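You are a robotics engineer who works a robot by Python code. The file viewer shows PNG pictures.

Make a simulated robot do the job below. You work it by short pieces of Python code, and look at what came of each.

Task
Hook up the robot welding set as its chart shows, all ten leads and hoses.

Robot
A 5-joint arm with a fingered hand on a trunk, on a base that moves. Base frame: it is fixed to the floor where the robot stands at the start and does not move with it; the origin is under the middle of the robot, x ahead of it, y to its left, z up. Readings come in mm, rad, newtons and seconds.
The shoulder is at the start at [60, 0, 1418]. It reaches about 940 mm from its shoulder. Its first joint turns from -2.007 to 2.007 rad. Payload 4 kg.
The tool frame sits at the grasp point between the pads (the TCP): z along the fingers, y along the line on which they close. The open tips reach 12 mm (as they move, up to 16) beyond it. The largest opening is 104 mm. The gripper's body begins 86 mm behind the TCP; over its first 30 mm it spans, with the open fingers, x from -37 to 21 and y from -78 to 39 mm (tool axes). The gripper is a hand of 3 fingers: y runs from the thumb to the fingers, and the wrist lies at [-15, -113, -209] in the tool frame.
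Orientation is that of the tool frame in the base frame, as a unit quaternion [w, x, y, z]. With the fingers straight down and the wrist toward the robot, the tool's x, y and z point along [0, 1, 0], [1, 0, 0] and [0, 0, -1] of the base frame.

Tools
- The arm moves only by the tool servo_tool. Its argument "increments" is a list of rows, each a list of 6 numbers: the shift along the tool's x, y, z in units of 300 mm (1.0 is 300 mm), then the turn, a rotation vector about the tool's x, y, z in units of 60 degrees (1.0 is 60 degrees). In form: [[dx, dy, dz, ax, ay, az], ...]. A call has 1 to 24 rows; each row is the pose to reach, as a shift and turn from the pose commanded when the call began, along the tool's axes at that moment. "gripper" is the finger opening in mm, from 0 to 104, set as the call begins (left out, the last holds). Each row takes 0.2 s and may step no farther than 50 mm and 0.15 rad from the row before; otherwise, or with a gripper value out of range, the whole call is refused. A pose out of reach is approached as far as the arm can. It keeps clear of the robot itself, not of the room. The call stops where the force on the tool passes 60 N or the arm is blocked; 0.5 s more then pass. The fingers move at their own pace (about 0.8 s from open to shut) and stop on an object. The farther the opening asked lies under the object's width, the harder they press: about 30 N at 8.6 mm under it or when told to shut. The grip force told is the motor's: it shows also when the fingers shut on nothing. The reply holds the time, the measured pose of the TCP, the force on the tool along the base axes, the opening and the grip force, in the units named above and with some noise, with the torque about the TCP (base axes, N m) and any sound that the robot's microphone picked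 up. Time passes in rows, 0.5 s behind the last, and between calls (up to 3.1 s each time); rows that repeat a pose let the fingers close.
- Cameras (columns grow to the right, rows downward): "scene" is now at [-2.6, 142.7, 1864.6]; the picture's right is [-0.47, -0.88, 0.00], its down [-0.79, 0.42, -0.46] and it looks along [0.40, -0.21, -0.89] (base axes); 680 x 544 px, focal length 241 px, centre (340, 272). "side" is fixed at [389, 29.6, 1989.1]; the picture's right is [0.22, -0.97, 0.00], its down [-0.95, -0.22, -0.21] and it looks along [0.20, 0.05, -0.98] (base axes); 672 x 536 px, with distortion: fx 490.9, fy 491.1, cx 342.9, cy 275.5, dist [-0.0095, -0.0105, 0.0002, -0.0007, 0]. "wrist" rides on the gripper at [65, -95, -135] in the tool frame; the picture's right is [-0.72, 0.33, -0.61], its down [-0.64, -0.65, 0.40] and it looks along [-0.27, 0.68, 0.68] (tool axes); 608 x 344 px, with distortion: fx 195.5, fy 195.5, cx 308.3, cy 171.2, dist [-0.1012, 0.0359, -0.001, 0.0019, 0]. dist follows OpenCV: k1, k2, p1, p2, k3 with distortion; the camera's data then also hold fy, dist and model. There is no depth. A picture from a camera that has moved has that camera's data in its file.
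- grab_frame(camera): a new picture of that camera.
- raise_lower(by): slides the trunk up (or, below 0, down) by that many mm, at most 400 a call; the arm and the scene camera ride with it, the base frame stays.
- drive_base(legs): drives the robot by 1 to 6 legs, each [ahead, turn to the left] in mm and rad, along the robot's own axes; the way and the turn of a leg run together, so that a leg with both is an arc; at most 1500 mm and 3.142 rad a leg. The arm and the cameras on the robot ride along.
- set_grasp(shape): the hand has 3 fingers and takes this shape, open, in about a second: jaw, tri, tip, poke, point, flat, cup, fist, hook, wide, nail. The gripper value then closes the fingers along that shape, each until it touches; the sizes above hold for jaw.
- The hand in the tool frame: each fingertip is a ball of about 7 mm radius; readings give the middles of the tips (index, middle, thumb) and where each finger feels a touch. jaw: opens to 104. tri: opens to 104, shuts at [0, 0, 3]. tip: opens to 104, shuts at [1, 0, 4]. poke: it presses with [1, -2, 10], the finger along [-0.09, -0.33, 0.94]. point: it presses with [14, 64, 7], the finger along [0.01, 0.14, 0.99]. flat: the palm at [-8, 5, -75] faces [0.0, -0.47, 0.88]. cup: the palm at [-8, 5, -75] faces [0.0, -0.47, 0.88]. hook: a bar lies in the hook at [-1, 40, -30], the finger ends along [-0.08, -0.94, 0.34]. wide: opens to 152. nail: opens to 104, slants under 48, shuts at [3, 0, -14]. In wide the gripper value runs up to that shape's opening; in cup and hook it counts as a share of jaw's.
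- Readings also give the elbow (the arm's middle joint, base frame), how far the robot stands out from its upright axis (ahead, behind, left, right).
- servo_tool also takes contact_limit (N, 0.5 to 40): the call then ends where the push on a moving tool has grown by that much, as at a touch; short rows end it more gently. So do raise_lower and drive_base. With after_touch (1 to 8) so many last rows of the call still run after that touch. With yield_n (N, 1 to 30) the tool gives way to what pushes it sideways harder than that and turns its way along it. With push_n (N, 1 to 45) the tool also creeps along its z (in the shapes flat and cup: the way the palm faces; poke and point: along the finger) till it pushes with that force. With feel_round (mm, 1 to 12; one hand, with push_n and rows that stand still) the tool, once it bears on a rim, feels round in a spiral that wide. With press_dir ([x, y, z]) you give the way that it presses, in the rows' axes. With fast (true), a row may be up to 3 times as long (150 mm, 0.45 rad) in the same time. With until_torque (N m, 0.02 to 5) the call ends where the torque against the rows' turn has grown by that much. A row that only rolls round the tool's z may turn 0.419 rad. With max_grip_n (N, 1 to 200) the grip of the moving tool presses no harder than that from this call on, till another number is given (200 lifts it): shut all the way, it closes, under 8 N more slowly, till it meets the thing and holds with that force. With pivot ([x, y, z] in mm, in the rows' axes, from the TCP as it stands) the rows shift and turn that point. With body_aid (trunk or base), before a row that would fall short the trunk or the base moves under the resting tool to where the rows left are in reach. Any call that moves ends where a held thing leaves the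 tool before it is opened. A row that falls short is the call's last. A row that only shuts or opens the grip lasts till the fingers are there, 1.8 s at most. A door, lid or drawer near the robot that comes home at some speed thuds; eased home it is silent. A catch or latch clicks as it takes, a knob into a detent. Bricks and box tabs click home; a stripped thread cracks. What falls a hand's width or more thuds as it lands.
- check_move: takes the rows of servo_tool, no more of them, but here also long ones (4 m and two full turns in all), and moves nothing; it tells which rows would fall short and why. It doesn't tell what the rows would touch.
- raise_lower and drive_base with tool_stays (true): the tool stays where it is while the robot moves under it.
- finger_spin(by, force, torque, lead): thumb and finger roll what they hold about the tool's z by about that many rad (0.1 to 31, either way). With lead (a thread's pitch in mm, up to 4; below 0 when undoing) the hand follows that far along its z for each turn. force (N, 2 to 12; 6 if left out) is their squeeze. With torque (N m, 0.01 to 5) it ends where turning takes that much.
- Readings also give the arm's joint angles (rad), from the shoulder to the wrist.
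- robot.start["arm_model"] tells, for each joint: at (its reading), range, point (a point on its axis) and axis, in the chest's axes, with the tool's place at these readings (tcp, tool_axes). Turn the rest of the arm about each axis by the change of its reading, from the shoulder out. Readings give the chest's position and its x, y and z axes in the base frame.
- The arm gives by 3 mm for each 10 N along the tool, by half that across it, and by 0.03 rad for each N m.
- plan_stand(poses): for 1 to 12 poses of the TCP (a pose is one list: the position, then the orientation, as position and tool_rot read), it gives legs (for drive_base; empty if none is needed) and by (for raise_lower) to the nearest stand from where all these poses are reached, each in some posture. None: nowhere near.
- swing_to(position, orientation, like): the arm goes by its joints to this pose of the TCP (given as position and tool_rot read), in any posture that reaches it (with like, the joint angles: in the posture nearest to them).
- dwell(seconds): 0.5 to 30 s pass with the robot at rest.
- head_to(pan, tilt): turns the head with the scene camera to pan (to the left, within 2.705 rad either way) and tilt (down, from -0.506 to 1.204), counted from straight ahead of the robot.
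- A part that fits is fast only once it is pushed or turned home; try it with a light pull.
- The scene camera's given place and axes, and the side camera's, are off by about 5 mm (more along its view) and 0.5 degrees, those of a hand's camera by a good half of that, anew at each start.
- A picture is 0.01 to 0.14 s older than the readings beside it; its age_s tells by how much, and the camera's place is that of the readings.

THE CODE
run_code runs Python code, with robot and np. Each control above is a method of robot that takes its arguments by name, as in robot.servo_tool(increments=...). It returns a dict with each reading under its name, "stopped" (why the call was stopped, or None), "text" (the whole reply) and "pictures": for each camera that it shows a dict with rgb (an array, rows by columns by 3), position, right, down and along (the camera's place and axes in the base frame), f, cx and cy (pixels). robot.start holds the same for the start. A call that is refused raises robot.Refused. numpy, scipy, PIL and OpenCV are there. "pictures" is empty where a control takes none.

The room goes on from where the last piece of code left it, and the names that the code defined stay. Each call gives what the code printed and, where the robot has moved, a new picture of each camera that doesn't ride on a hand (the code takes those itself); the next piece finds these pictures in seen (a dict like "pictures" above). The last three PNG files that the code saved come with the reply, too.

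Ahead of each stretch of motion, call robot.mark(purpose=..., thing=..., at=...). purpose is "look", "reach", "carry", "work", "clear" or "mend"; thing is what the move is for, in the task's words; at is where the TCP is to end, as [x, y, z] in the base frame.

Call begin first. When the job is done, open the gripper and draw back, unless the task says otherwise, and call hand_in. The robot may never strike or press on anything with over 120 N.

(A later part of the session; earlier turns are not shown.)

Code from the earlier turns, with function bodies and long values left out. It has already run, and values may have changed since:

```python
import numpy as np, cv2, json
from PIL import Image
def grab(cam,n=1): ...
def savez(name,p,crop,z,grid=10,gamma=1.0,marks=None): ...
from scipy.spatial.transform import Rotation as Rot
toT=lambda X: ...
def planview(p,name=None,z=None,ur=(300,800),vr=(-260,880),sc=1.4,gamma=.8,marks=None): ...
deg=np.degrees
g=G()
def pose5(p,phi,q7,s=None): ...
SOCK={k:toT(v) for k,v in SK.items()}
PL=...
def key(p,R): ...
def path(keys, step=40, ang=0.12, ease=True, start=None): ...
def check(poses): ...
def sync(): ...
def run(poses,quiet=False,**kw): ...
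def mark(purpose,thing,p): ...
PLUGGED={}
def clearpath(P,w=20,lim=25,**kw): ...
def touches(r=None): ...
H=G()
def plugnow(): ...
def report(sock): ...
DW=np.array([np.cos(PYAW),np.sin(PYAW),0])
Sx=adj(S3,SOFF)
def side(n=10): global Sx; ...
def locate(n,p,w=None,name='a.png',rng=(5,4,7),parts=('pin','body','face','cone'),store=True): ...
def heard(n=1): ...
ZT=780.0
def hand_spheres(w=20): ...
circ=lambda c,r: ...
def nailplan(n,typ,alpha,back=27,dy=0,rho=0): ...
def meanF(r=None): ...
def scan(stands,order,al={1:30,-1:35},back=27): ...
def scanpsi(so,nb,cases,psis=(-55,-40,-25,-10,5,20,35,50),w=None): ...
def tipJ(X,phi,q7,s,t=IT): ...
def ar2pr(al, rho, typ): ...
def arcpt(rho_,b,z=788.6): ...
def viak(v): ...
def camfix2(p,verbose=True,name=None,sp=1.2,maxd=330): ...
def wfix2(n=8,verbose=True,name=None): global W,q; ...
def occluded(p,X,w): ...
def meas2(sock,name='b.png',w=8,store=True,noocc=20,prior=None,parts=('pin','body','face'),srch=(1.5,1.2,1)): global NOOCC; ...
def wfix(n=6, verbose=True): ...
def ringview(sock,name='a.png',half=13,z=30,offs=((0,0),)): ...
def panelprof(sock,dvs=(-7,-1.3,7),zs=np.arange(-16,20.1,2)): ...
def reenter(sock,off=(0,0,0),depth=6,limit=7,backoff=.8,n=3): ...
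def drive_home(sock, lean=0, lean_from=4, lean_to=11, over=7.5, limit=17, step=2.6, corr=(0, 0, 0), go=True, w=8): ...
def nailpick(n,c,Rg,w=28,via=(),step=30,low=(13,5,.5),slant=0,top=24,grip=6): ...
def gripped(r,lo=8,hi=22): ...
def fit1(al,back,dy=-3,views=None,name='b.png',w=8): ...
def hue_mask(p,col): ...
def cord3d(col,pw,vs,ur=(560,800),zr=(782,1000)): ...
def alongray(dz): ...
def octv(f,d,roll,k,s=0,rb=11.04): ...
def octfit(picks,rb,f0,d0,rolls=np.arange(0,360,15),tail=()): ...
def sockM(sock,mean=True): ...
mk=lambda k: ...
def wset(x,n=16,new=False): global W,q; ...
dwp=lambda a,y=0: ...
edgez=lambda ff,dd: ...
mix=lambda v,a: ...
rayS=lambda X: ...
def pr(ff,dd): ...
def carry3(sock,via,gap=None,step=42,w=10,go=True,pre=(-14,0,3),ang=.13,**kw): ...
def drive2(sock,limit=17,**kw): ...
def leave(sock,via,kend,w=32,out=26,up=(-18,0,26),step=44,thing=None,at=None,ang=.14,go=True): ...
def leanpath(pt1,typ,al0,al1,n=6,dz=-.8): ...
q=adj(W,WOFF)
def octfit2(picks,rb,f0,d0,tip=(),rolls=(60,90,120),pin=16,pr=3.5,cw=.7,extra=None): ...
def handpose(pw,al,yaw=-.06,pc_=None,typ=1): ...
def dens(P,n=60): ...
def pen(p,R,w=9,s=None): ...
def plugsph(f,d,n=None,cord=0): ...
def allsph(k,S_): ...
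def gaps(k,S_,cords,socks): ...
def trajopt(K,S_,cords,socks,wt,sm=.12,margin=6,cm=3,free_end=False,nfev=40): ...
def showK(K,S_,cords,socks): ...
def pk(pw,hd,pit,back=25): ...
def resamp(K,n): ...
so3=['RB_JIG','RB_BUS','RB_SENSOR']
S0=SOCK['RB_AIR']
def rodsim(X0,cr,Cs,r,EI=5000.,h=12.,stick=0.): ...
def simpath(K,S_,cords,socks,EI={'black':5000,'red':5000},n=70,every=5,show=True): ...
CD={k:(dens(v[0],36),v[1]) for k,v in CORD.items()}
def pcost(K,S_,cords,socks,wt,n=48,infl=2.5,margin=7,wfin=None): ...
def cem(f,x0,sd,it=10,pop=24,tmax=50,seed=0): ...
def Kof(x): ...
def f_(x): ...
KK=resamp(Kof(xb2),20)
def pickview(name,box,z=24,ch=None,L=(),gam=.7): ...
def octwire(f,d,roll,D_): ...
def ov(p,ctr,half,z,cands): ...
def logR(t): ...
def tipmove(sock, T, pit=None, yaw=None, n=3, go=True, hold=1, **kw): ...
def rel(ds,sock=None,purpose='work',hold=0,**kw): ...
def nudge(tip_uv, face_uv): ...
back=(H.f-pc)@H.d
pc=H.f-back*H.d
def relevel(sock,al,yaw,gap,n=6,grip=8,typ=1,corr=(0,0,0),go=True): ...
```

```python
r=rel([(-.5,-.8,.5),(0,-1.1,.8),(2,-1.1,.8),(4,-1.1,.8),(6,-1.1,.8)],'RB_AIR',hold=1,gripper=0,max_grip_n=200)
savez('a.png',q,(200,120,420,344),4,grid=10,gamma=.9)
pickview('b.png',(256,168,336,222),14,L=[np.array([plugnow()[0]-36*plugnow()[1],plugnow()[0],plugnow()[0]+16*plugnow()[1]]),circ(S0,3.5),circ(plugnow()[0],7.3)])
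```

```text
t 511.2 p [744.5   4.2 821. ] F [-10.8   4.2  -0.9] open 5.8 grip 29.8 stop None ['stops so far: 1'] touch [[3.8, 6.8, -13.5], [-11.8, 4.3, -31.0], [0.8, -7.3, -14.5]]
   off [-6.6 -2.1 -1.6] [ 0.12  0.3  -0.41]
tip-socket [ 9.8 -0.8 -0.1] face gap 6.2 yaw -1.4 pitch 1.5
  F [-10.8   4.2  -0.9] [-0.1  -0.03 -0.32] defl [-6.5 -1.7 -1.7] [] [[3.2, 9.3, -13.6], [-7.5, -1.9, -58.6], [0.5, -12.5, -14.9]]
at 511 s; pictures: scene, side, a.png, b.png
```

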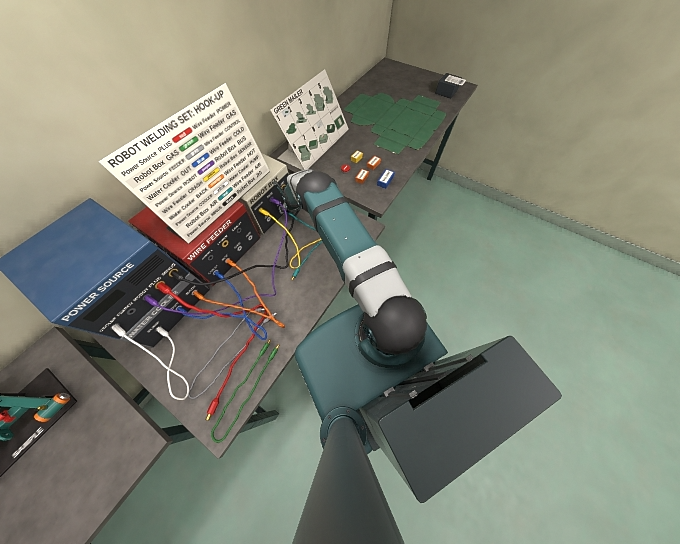

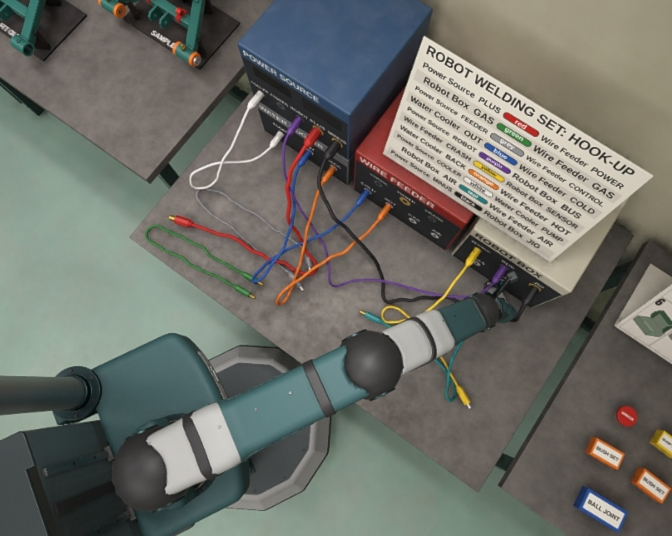

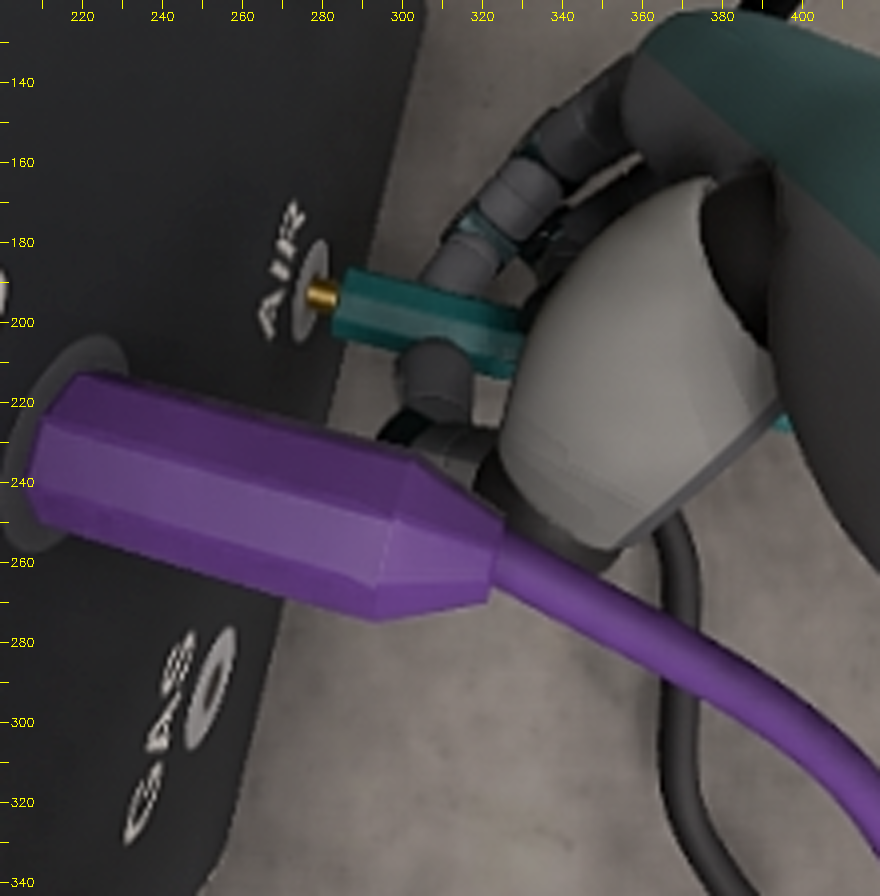

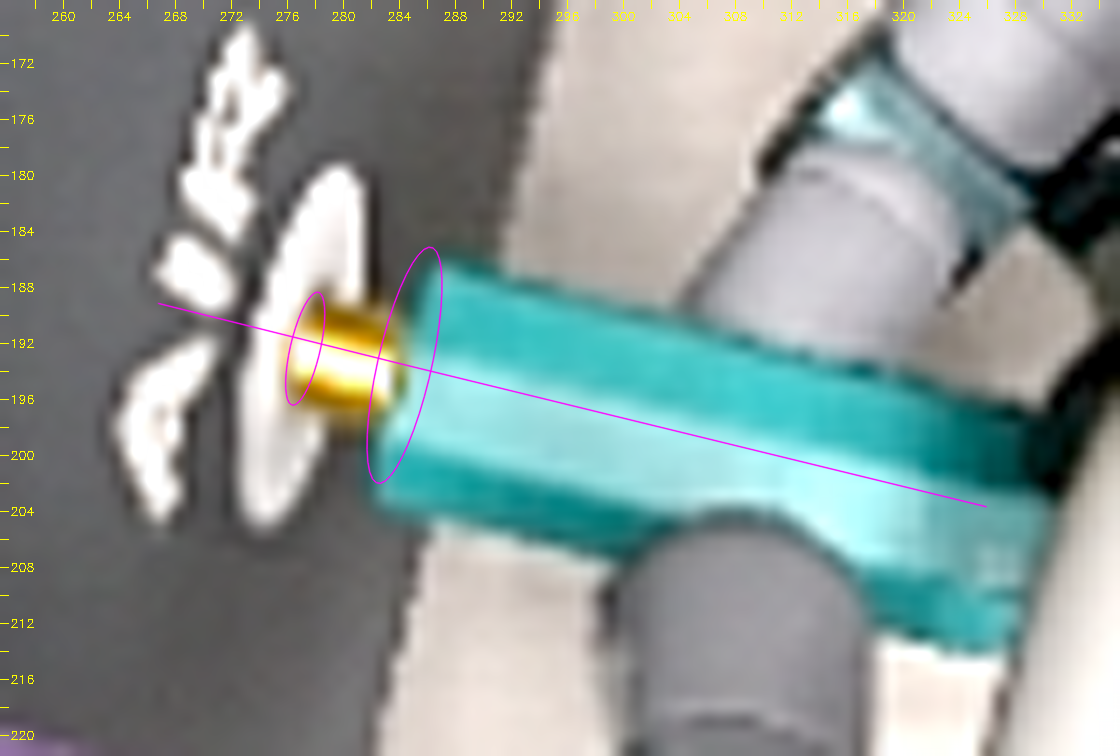

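```python
r=rel([(2,0,.3),(4,0,.6),(6,0,.9),(8,0,1.2),(10,0,1.5),(12,0,1.8)],'RB_AIR',hold=1)
savez('a.png',q,(200,120,420,344),4,grid=10,gamma=.9)
pickview('b.png',(256,168,336,222),14,L=[np.array([plugnow()[0]-36*plugnow()[1],plugnow()[0],plugnow()[0]+16*plugnow()[1]]),circ(S0,3.5),circ(plugnow()[0],7.3)])
```

```text
t 512.7 p [749.9   3.8 822.2] F [-28.    4.3  -0.8] open 6.4 grip 30.0 stop None ['stops so far: 1'] touch [[3.7, 6.8, -12.1], [-12.3, 3.9, -31.1], [-0.7, -7.4, -14.8]]
   off [-13.3  -2.5  -2.1] [ 0.38  0.57 -0.69]
tip-socket [14.9 -1.2  0.5] face gap 1.1 yaw -1.2 pitch 1.3
  F [-28.    4.3  -0.8] [-0.07 -0.16 -0.49] defl [-13.4  -2.2  -2.8] [] [[3.2, 9.3, -13.6], [-8.1, -1.5, -59.1], [-2.5, -12.3, -15.3]]
at 513 s; pictures: scene, side, a.png, b.png
```

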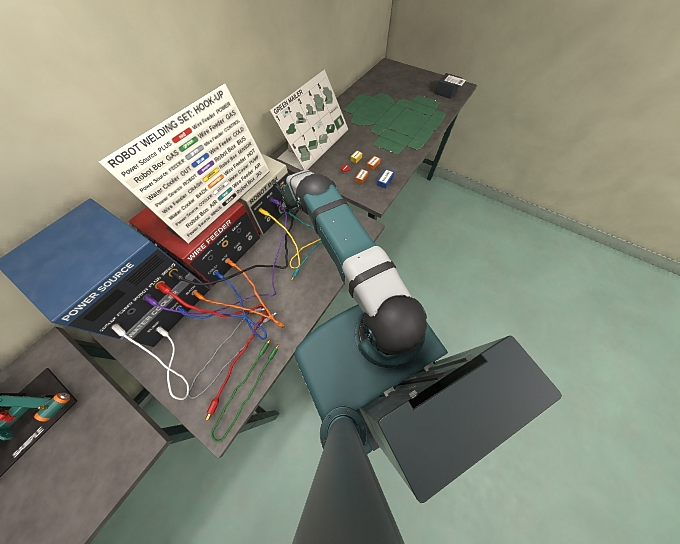

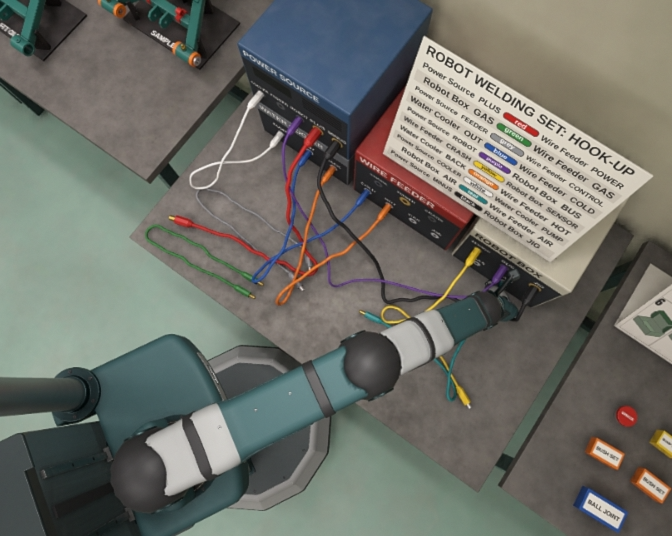

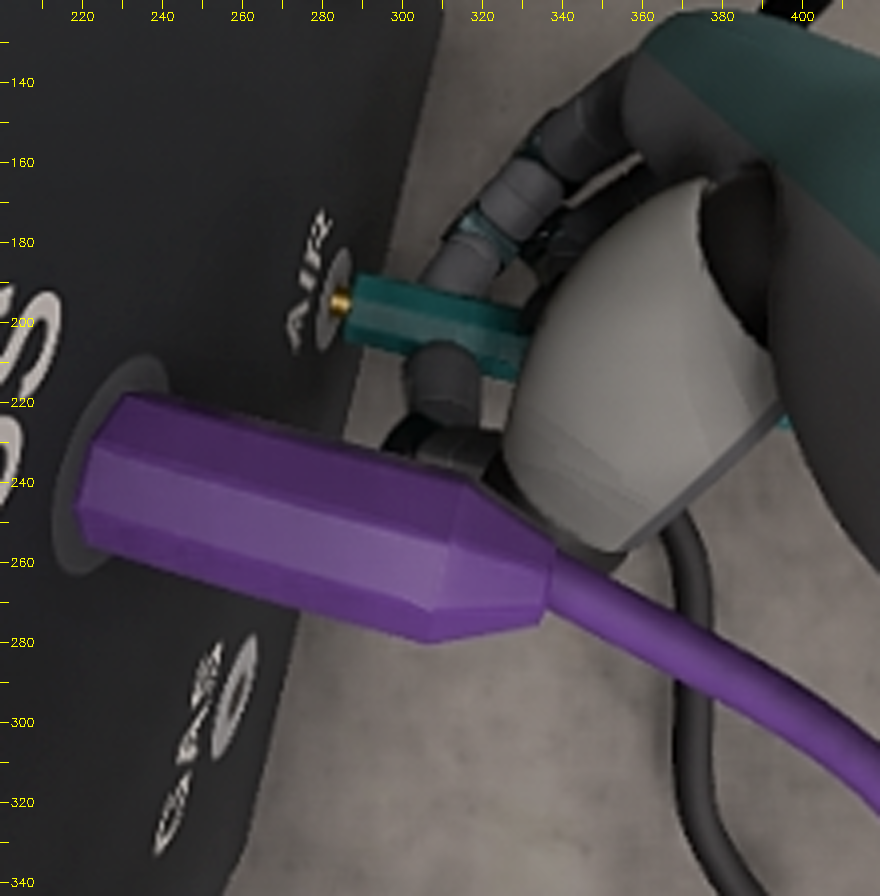

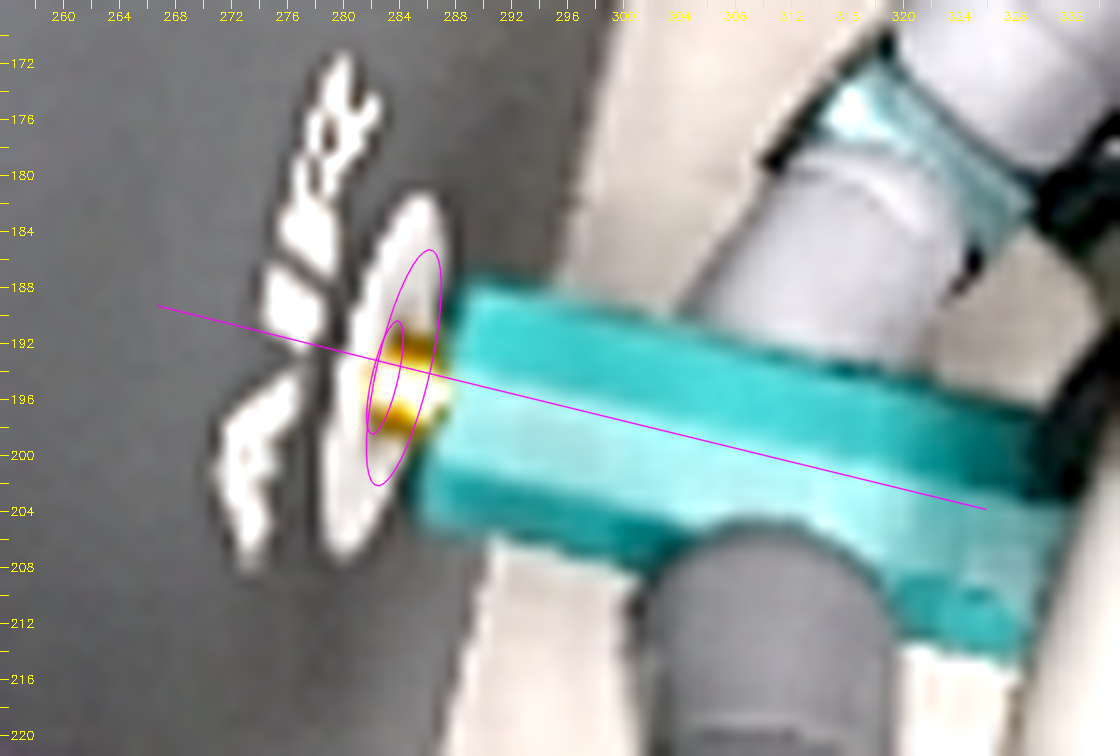

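```python
r=rel([(0,.6,.4),(.3,1.2,.8),(.6,1.7,1.3)],'RB_AIR',hold=1)
pickview('b.png',(256,168,336,222),14,L=[np.array([S0-40*DW,S0]),circ(S0,3.5),circ(S0,7.3)])
```

```text
t 513.6 p [753.3   5.4 823. ] F [-21.   -4.2  -3.3] open 6.0 grip 29.6 stop None ['heard: snap', 'stops so far: 1'] touch [[3.8, 6.8, -12.2], [-12.6, 4.4, -32.3], [-0.5, -6.7, -15.2]]
   off [-10.5  -2.5  -2.7] [ 0.41  0.62 -0.56]
tip-socket [19.2 -0.4  1.1] face gap -3.2 yaw -1.0 pitch 1.2
  F [-21.   -4.2  -3.3] [ 0.05 -0.06 -0.12] defl [-9.8 -3.3 -3.3] ['heard: snap'] [[3.2, 9.3, -13.6], [-8.1, -1.5, -59.1], [-2.5, -12.3, -15.3]]
at 514 s; pictures: scene, side, b.png
```

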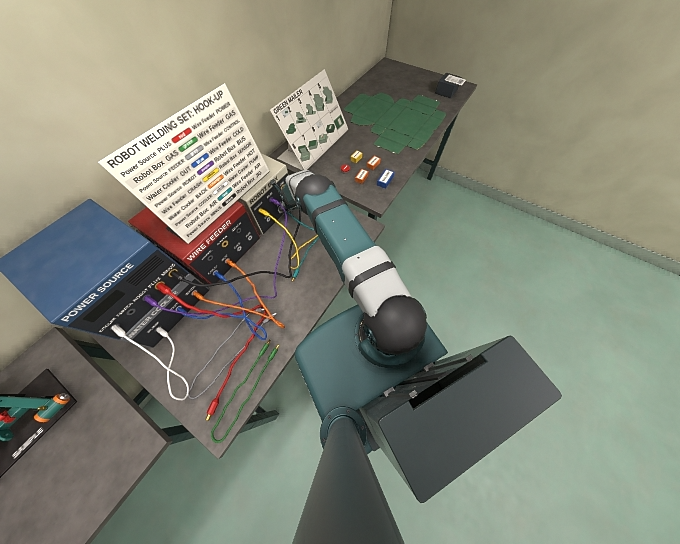

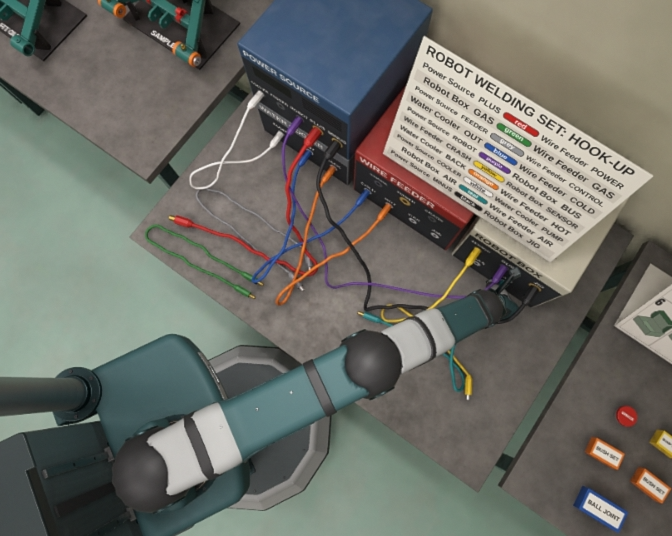

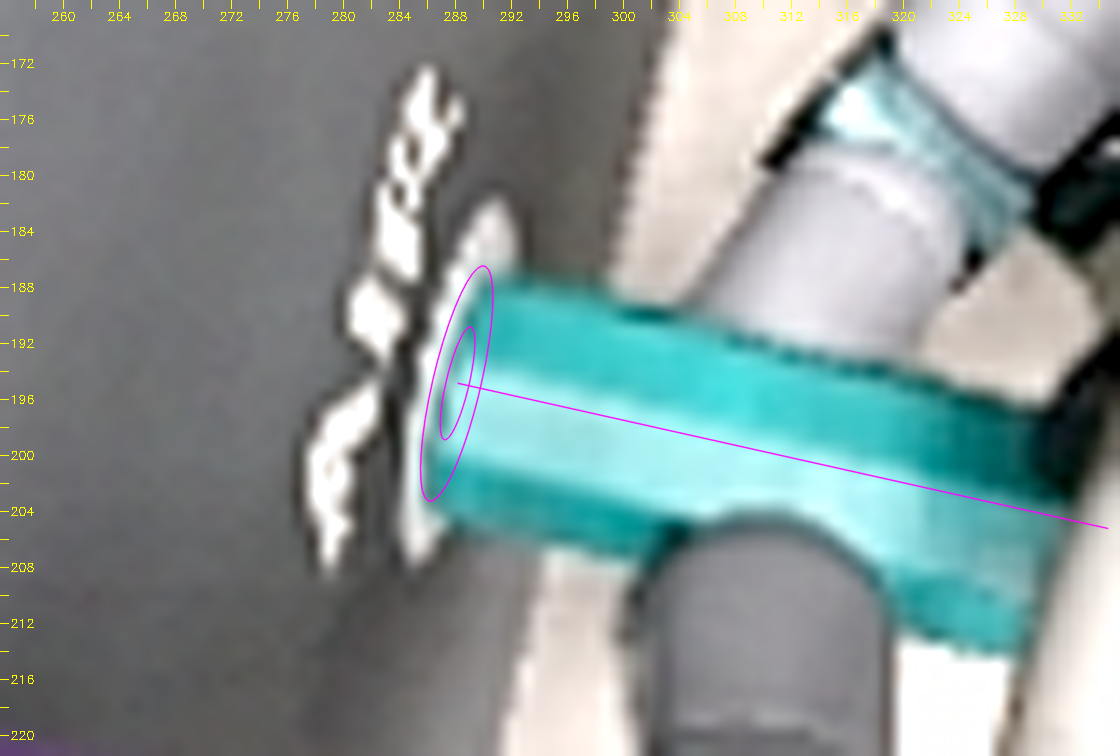

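```python
side(16);planview(Sx,'a.png',ur=(340,800),vr=(-160,460),sc=2.4)
Image.fromarray(cv2.resize(q['rgb'],None,fx=2,fy=2,interpolation=cv2.INTER_CUBIC)).save('b.png')
sc_=grab('scene',12);savez('c.png',sc_,(215,170,365,310),7,grid=10,gamma=.8)
```

```text
at 514 s; pictures: a.png, b.png, c.png
```

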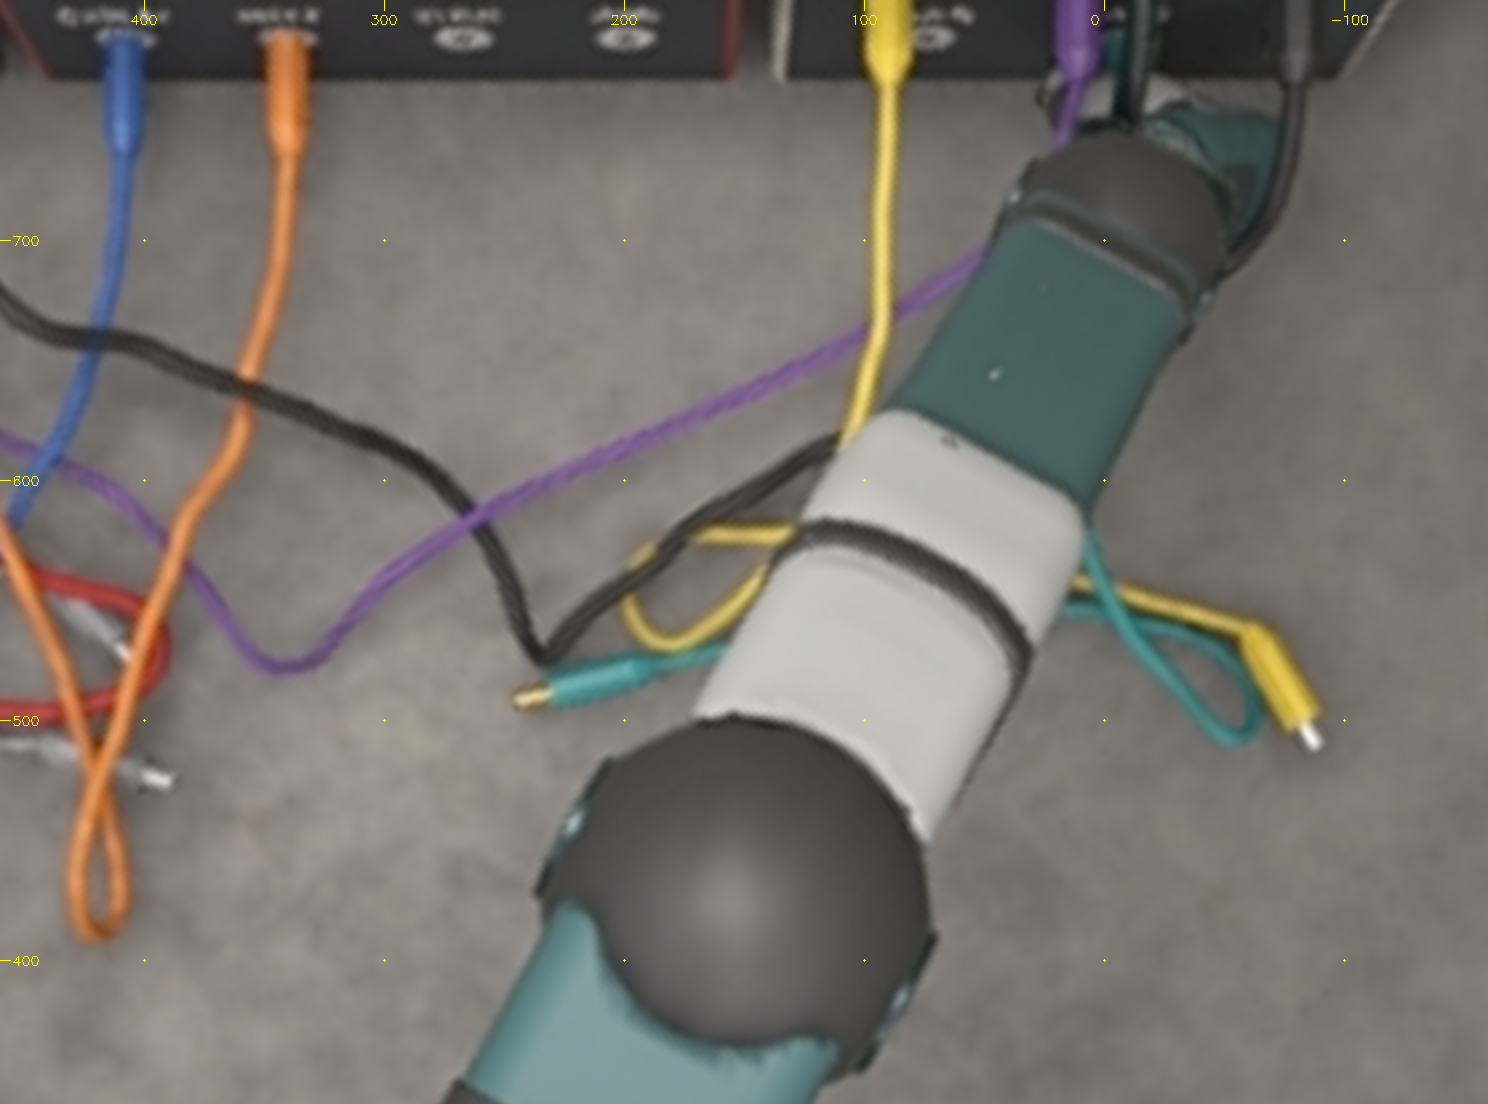

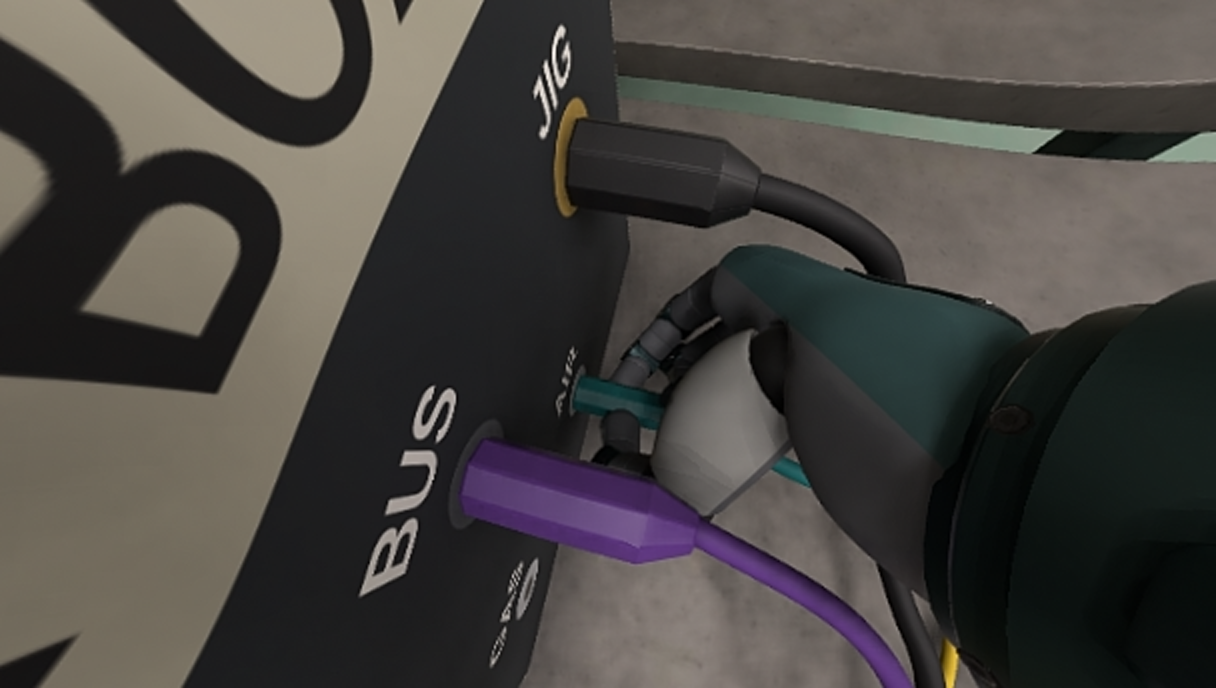

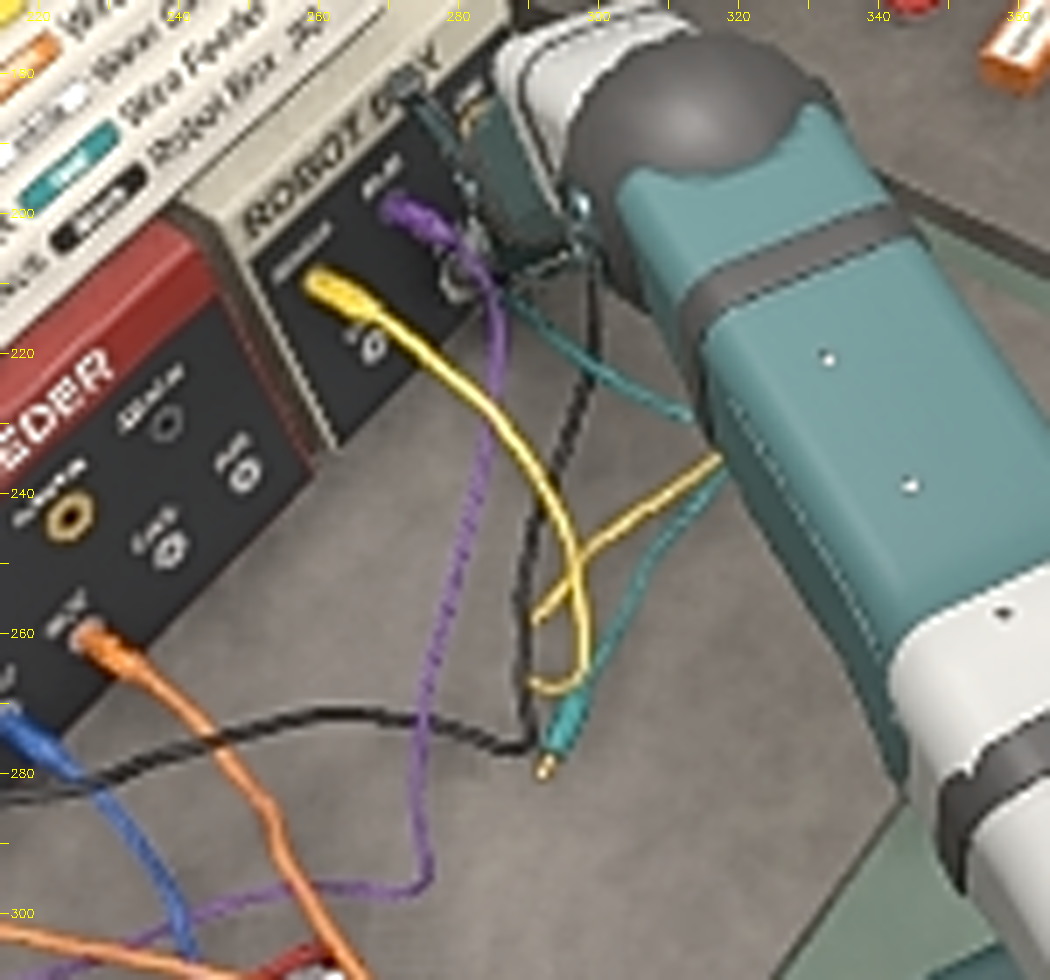

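```python
PLUGGED['RB_AIR']='teal2'
H.d=g.R.T@DW;H.f=g.R.T@(S0-g.p);print(H.f,H.d)
CD['teal']=(dens([(722,-2,834),(690,-2,834),(650,-2,836),(600,-2,825),(540,-15,805),(495,-50,790)],36),3.2)
so4=so3+['RB_AIR'];SO=hand_spheres(24);kN=key(g.p,g.R)
entry=resamp(np.vstack([KK,kN]),40)
def pcost2(pre,K,S_,cords,socks,wt,n=36,infl=1.5,margin=5,skip=3):
    KK_=resamp(K,n);c=0
    for i,k in enumerate(KK_):
        for nm,v in gaps(k,S_,{},socks).items():c+=max(0,margin*min(1,i/6)-(2 if i<6 else 0)-v.min())**2*6
    Cs=[allsph(k,S_)[0] for k in KK_];Cp=[allsph(k,S_)[0] for k in pre]
    for nm,(X,cr) in cords.items():
        u_=nm!='teal';o=rodsim(X,cr+infl,(Cp if u_ else [])+Cs,S_[:,3],9000 if cr>4 else 2000,h=14)[-n:];dm=np.array([x[3] for x in o]);F=np.array([np.linalg.norm(x[1]) for x in o])
        c+=wt[nm]*(dm.max()**2*.25+(dm**2).mean()*.25+dm[-1]**2*.5+F.max()**2*10)
    Y=KK_*[1,1,1,120,120];return c+np.linalg.norm(np.diff(Y,axis=0),axis=1).sum()*1.5
kX=pk((625,30,965),10,-8)
def Kx(x):return [kN]+[pk(a[:3],a[3],a[4]) for a in x.reshape(-1,5)]+[kX]
CD3={k:CD[k] for k in('black','purple','teal')}
def f_(x):
    try:return pcost2(entry[::2],Kx(x),SO,CD3,so4,{'black':1,'purple':.5,'teal':.7})
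    except Exception as e:return 1e9
xo,sdo=cem(f_,[722,2,848,4,-2, 695,22,868,22,-4, 668,16,910,16,-6],[5,4,4,5,4, 7,7,7,8,6, 8,8,8,8,6],it=30,tmax=90)
KX=resamp(Kx(xo),16);showK(KX,SO,CD3,so4)
```

```text
[19.094 -1.346 -2.735] [ 0.792 -0.101  0.602]
its 20 cost 1480 [[737, -5, 845, 5, 13], [704, 23, 854, 34, 1], [660, 32, 913, 24, 0]]
[743  -2 834] hd    0 pit  -0 ph  61 q7  87 blac -6(25) purp -2(23) teal -1(9) JIG 14(25) BUS -4(22) AIR -7(9) pane 9(18)
[740  -5 841] hd    2 pit   8 ph  51 q7  84 blac -12(25) purp -3(23) teal 2(9) BUS 0(22) AIR 0(9)
[737  -5 845] hd    6 pit  13 ph  43 q7  80 blac -16(25) purp -3(23) teal 5(9) BUS 8(22) AIR 2(9)
[732  -2 847] hd   14 pit  15 ph  36 q7  72 blac -17(25) purp -4(23) teal 5(9) AIR 4(10)
[726   5 849] hd   23 pit  12 ph  29 q7  61 blac -17(24) purp -5(23) teal 7(10) AIR 4(0)
[719  12 851] hd   30 pit   7 ph  24 q7  50 blac -10(24) purp -5(23) teal 10(10) AIR 6(0)
[710  20 852] hd   34 pit   2 ph  21 q7  42 blac -1(24) purp -3(23) AIR 11(0)
[702  24 855] hd   34 pit   1 ph  20 q7  40 blac 0(14) purp -1(22)
[692  27 864] hd   33 pit   1 ph  23 q7  42 blac 2(13) purp -4(22)
[682  30 879] hd   31 pit   1 ph  30 q7  46 blac 7(12) purp -5(20)
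[671  31 895] hd   28 pit   1 ph  37 q7  51 blac 12(11) purp -10(17)
[661  32 911] hd   24 pit  -0 ph  44 q7  56 purp 4(15)
[652  31 924] hd   21 pit  -1 ph  50 q7  60 
[643  31 938] hd   17 pit  -3 ph  55 q7  64 
[634  30 951] hd   14 pit  -5 ph  61 q7  68 
[625  30 965] hd   10 pit  -8 ph  67 q7  73
at 514 s; pictures: none, as the robot has not moved
```

```python
PL['teal1']=(512,231,103);f,d=locate('teal1',Sx,name='a.png')
c,Rg=nailplan('teal1',1,-10,back=27);kg=key(c,Rg)
xo2=np.array([[735,-4,846,5,9],[704,22,856,30,2],[660,27,913,22,0]],float).ravel()
KX=resamp(Kx(xo2),22);showK(KX[::2],SO,CD3,so4)
k0=kN.copy();k0[:3]+=np.array([2.5,2.,0.])   # the cord's deflection stays
Pex=[mk(k+np.r_[np.array([2.5,2.,0])*max(0,1-i/10),0,0]) for i,k in enumerate(KX)]
kh=kg+np.r_[-8,0,62,0,0]
Ptr=path([np.r_[570,110,955,(KX[-1,3:]*.5+kh[3:]*.5)],kh],step=36,start=KX[-1])
kc=key(g.cp,g.cR)
print(len(Pex),len(Ptr),check(Pex)[:30],clearpath(Ptr,24,20),max(Rot.from_matrix(a[1].T@b[1]).magnitude() for a,b in zip(Pex[:-1],Pex[1:])))
```

```text
face [512.2 229.5 787. ] heading 105.1 pitch -0.0 rb 7.7 n [55] rms 0.68 sd [0.4 0.4 0.2 0.9 0.5 0.2]
alpha -10.0 turn -19.5 D417 r328 radial-17 j1 11 j2 1.17 j4 2.08 j6 -0.77 roll-16 pitch52 TCP [518.9 198.7 774.8]
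[743  -2 834] hd    0 pit  -0 ph  61 q7  87 blac -6(25) purp -2(23) teal -1(9) JIG 14(25) BUS -4(22) AIR -7(9) pane 9(18)
[736  -4 845] hd    4 pit   8 ph  50 q7  82 blac -14(25) purp -6(22) teal 5(10) BUS 1(22) AIR 2(10)
[729  -1 849] hd   12 pit  10 ph  43 q7  74 blac -18(24) purp -7(22) teal 7(10) BUS 14(22) AIR 4(0)
[720   9 851] hd   23 pit   7 ph  36 q7  60 blac -15(24) purp -9(23) teal 8(0) AIR 2(0)
[709  20 854] hd   29 pit   3 ph  32 q7  50 blac -5(14) purp -11(22) teal 12(0) AIR 9(0)
[697  24 861] hd   29 pit   2 ph  33 q7  49 blac -5(14) purp -9(22)
[681  25 881] hd   27 pit   2 ph  37 q7  52 blac 2(12) purp -10(19)
[666  26 904] hd   24 pit   1 ph  44 q7  56 blac 12(11) purp -2(15)
[653  28 923] hd   20 pit  -1 ph  50 q7  60 
[641  29 940] hd   16 pit  -3 ph  56 q7  65 
[630  30 957] hd   12 pit  -6 ph  63 q7  70 
22 17 every row is in reach
fingerti {} 0.13194243400769695
at 514 s; pictures: scene, side, a.png
```

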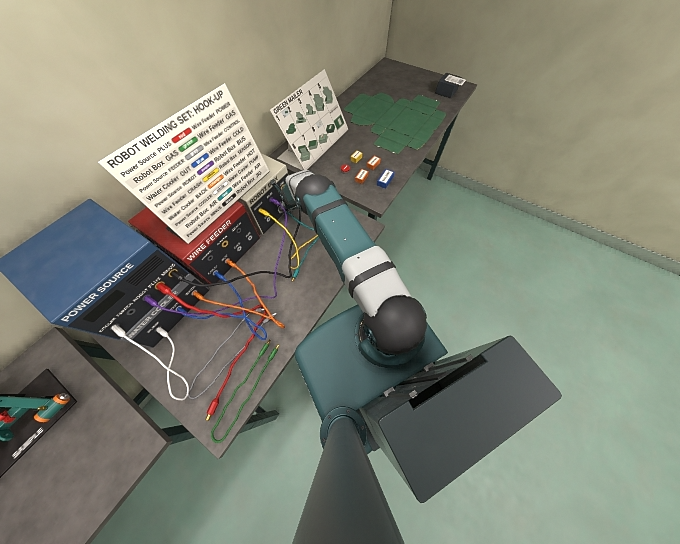

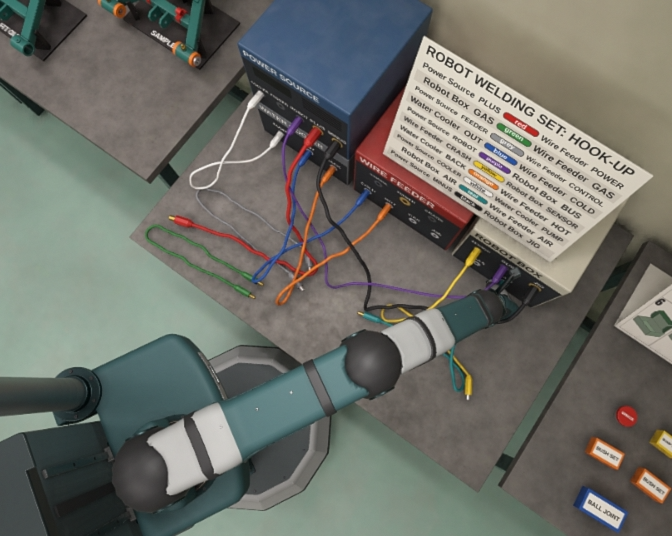

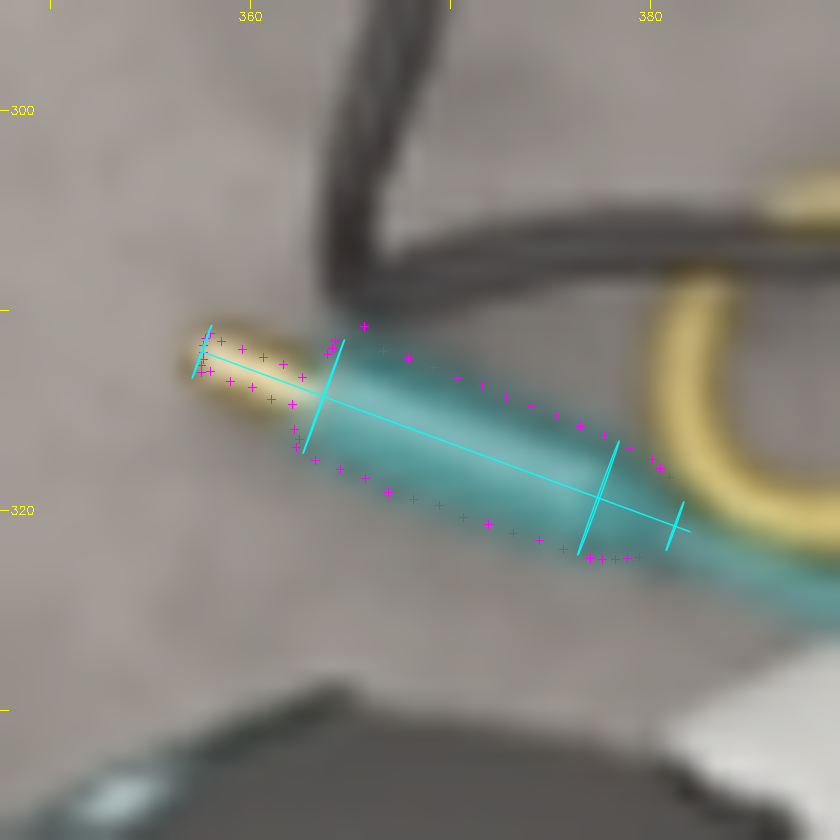

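```python
Pex=[mk(k+np.r_[np.array([1.5,1.,0])*max(0,1-i/10),0,0]) for i,k in enumerate(KX)]
mark('clear','teal lead',Pex[-1][0]);run([mk((kc+key(*Pex[0]))/2),Pex[0]],quiet=True);print(g.F.round(1))
r=run([Pex[0]]+Pex[:14],gripper=24)
if np.linalg.norm(g.F)<9 and not r['stopped']:
    r=run(Pex[14:],quiet=True);mark('reach','teal lead',c);r=run(Ptr,gripper=27)
wfix();side();planview(Sx,'a.png',ur=(340,800),vr=(-160,460),sc=2.2)
Image.fromarray(cv2.resize(q['rgb'],None,fx=2,fy=2,interpolation=cv2.INTER_CUBIC)).save('b.png')
```

```text
t 514.3 p [754.3   4.2 823.2] F [-5.9 -2.4  0.3] open 5.9 grip 30.0 stop None ['stops so far: 1'] touch [[3.5, 7.1, -12.6], [-11.1, 3.6, -30.6], [0.2, -7.0, -14.1]]
[-5.9 -2.4  0.3]
t 519.4 p [684.   30.4 879. ] F [-0.4 -1.6 -0.4] open 24.7 grip 0.3 stop None ['stops so far: 1'] touch [None, None, None]
   off [-0.  -1.   0.1] [-0.22  0.16  0.14]
t 521.4 p [632.9  36.6 953.3] F [-0.1 -0.1  0.4] open 24.5 grip 0.0 stop None ['stops so far: 1'] touch [None, None, None]
t 525.2 p [510.7 197.4 837.2] F [0.5 0.2 0.3] open 26.9 grip 0.1 stop None ['stops so far: 1'] touch [None, None, None]
   off [-0.2 -1.4  0.3] [-0.32 -0.04  0.  ]
camfix rings 3 (0 part) labels 2 [ 0.37 -0.17 -0.68] sd [0.33 0.42 0.57] max res 0.9
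at 525 s; pictures: scene, side, a.png, b.png
```

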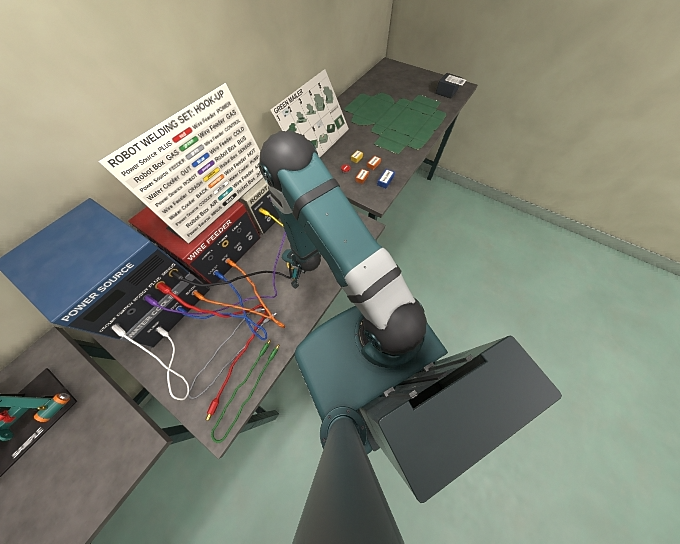

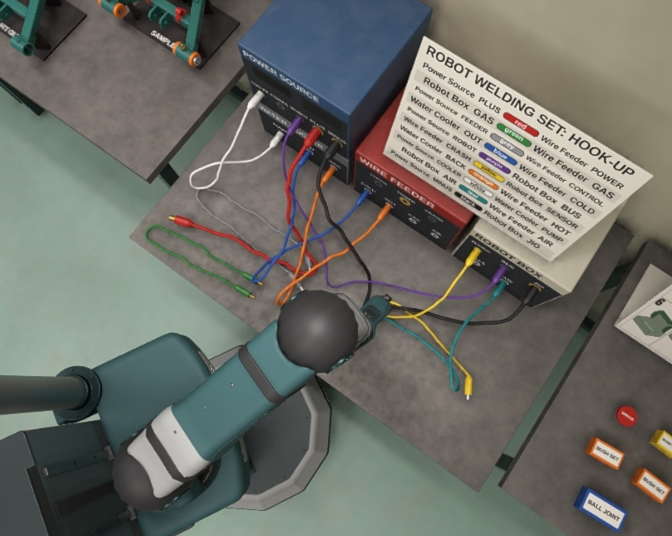

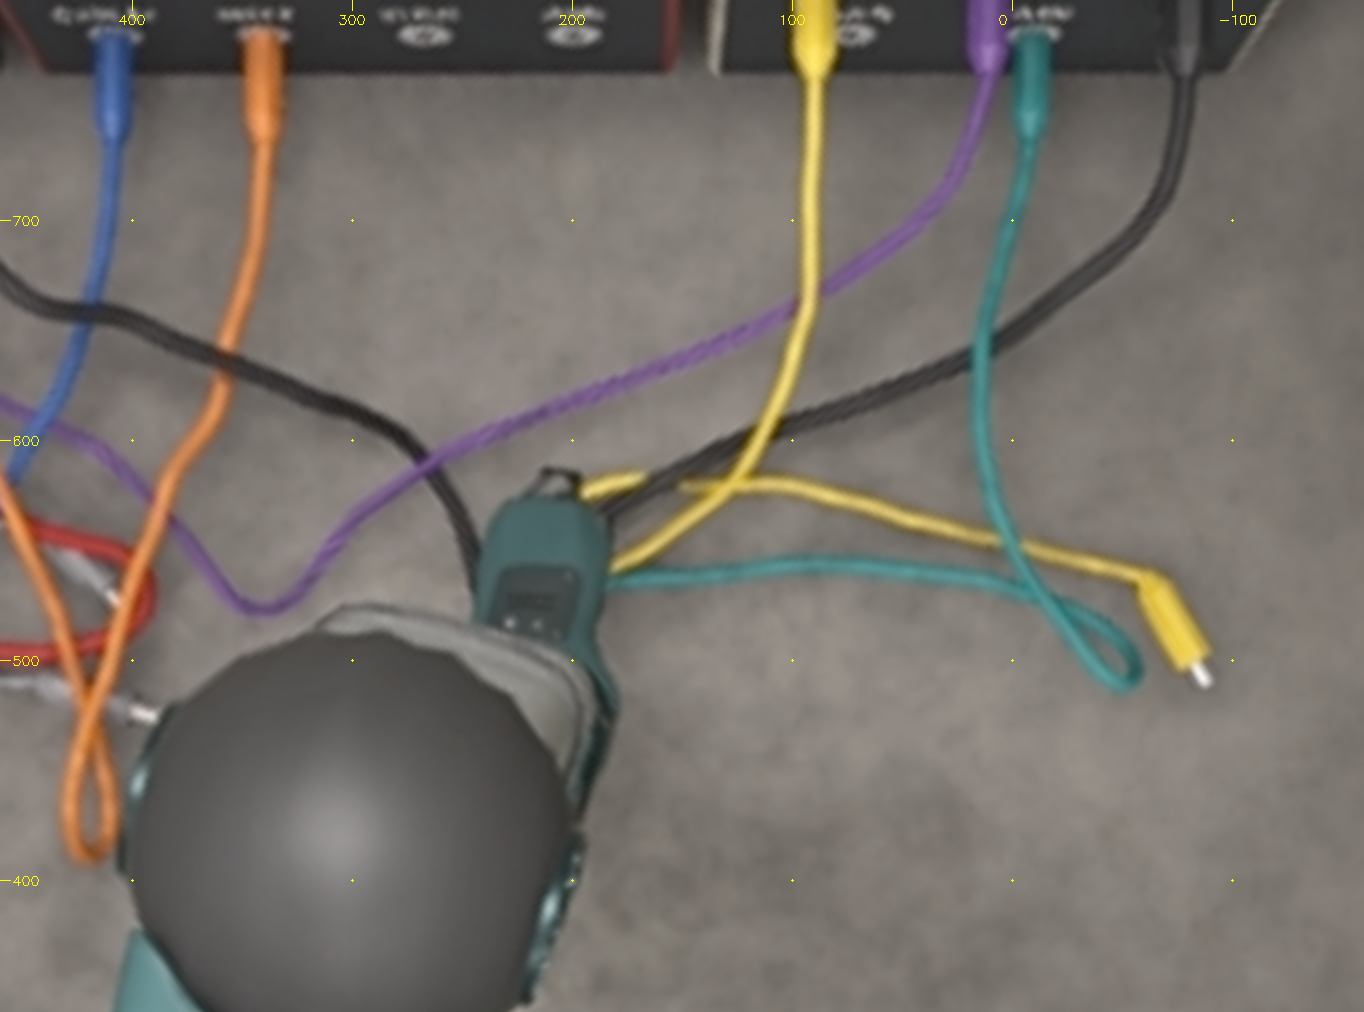

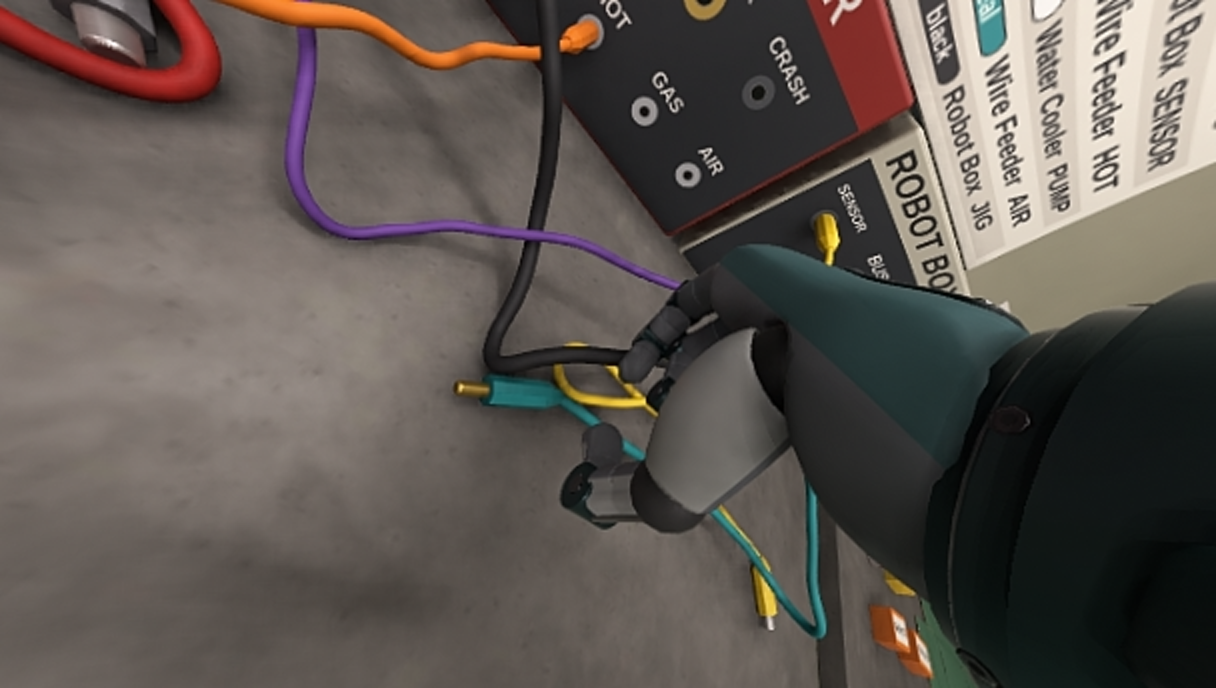

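```python
f,d=locate('teal1',q,w=27,name='a.png')
planview(q,'b.png',z=ZT+5,ur=(470,600),vr=(150,280),sc=7)
savez('c.png',q,(215,150,345,225),8,grid=10,gamma=.8)
print(toT(q['position']),PL['teal1'])
```

```text
face [514.3 233.1 786.9] heading 111.6 pitch -0.2 rb 7.6 n [35] rms 0.80 sd [0.2 0.3 0.2 0.5 0.5 0.1]
[422.343 292.842 958.065] (np.float64(514.3024686320167), np.float64(233.14928682093014), np.float64(111.59620143043094))
at 525 s; pictures: a.png, b.png, c.png
```

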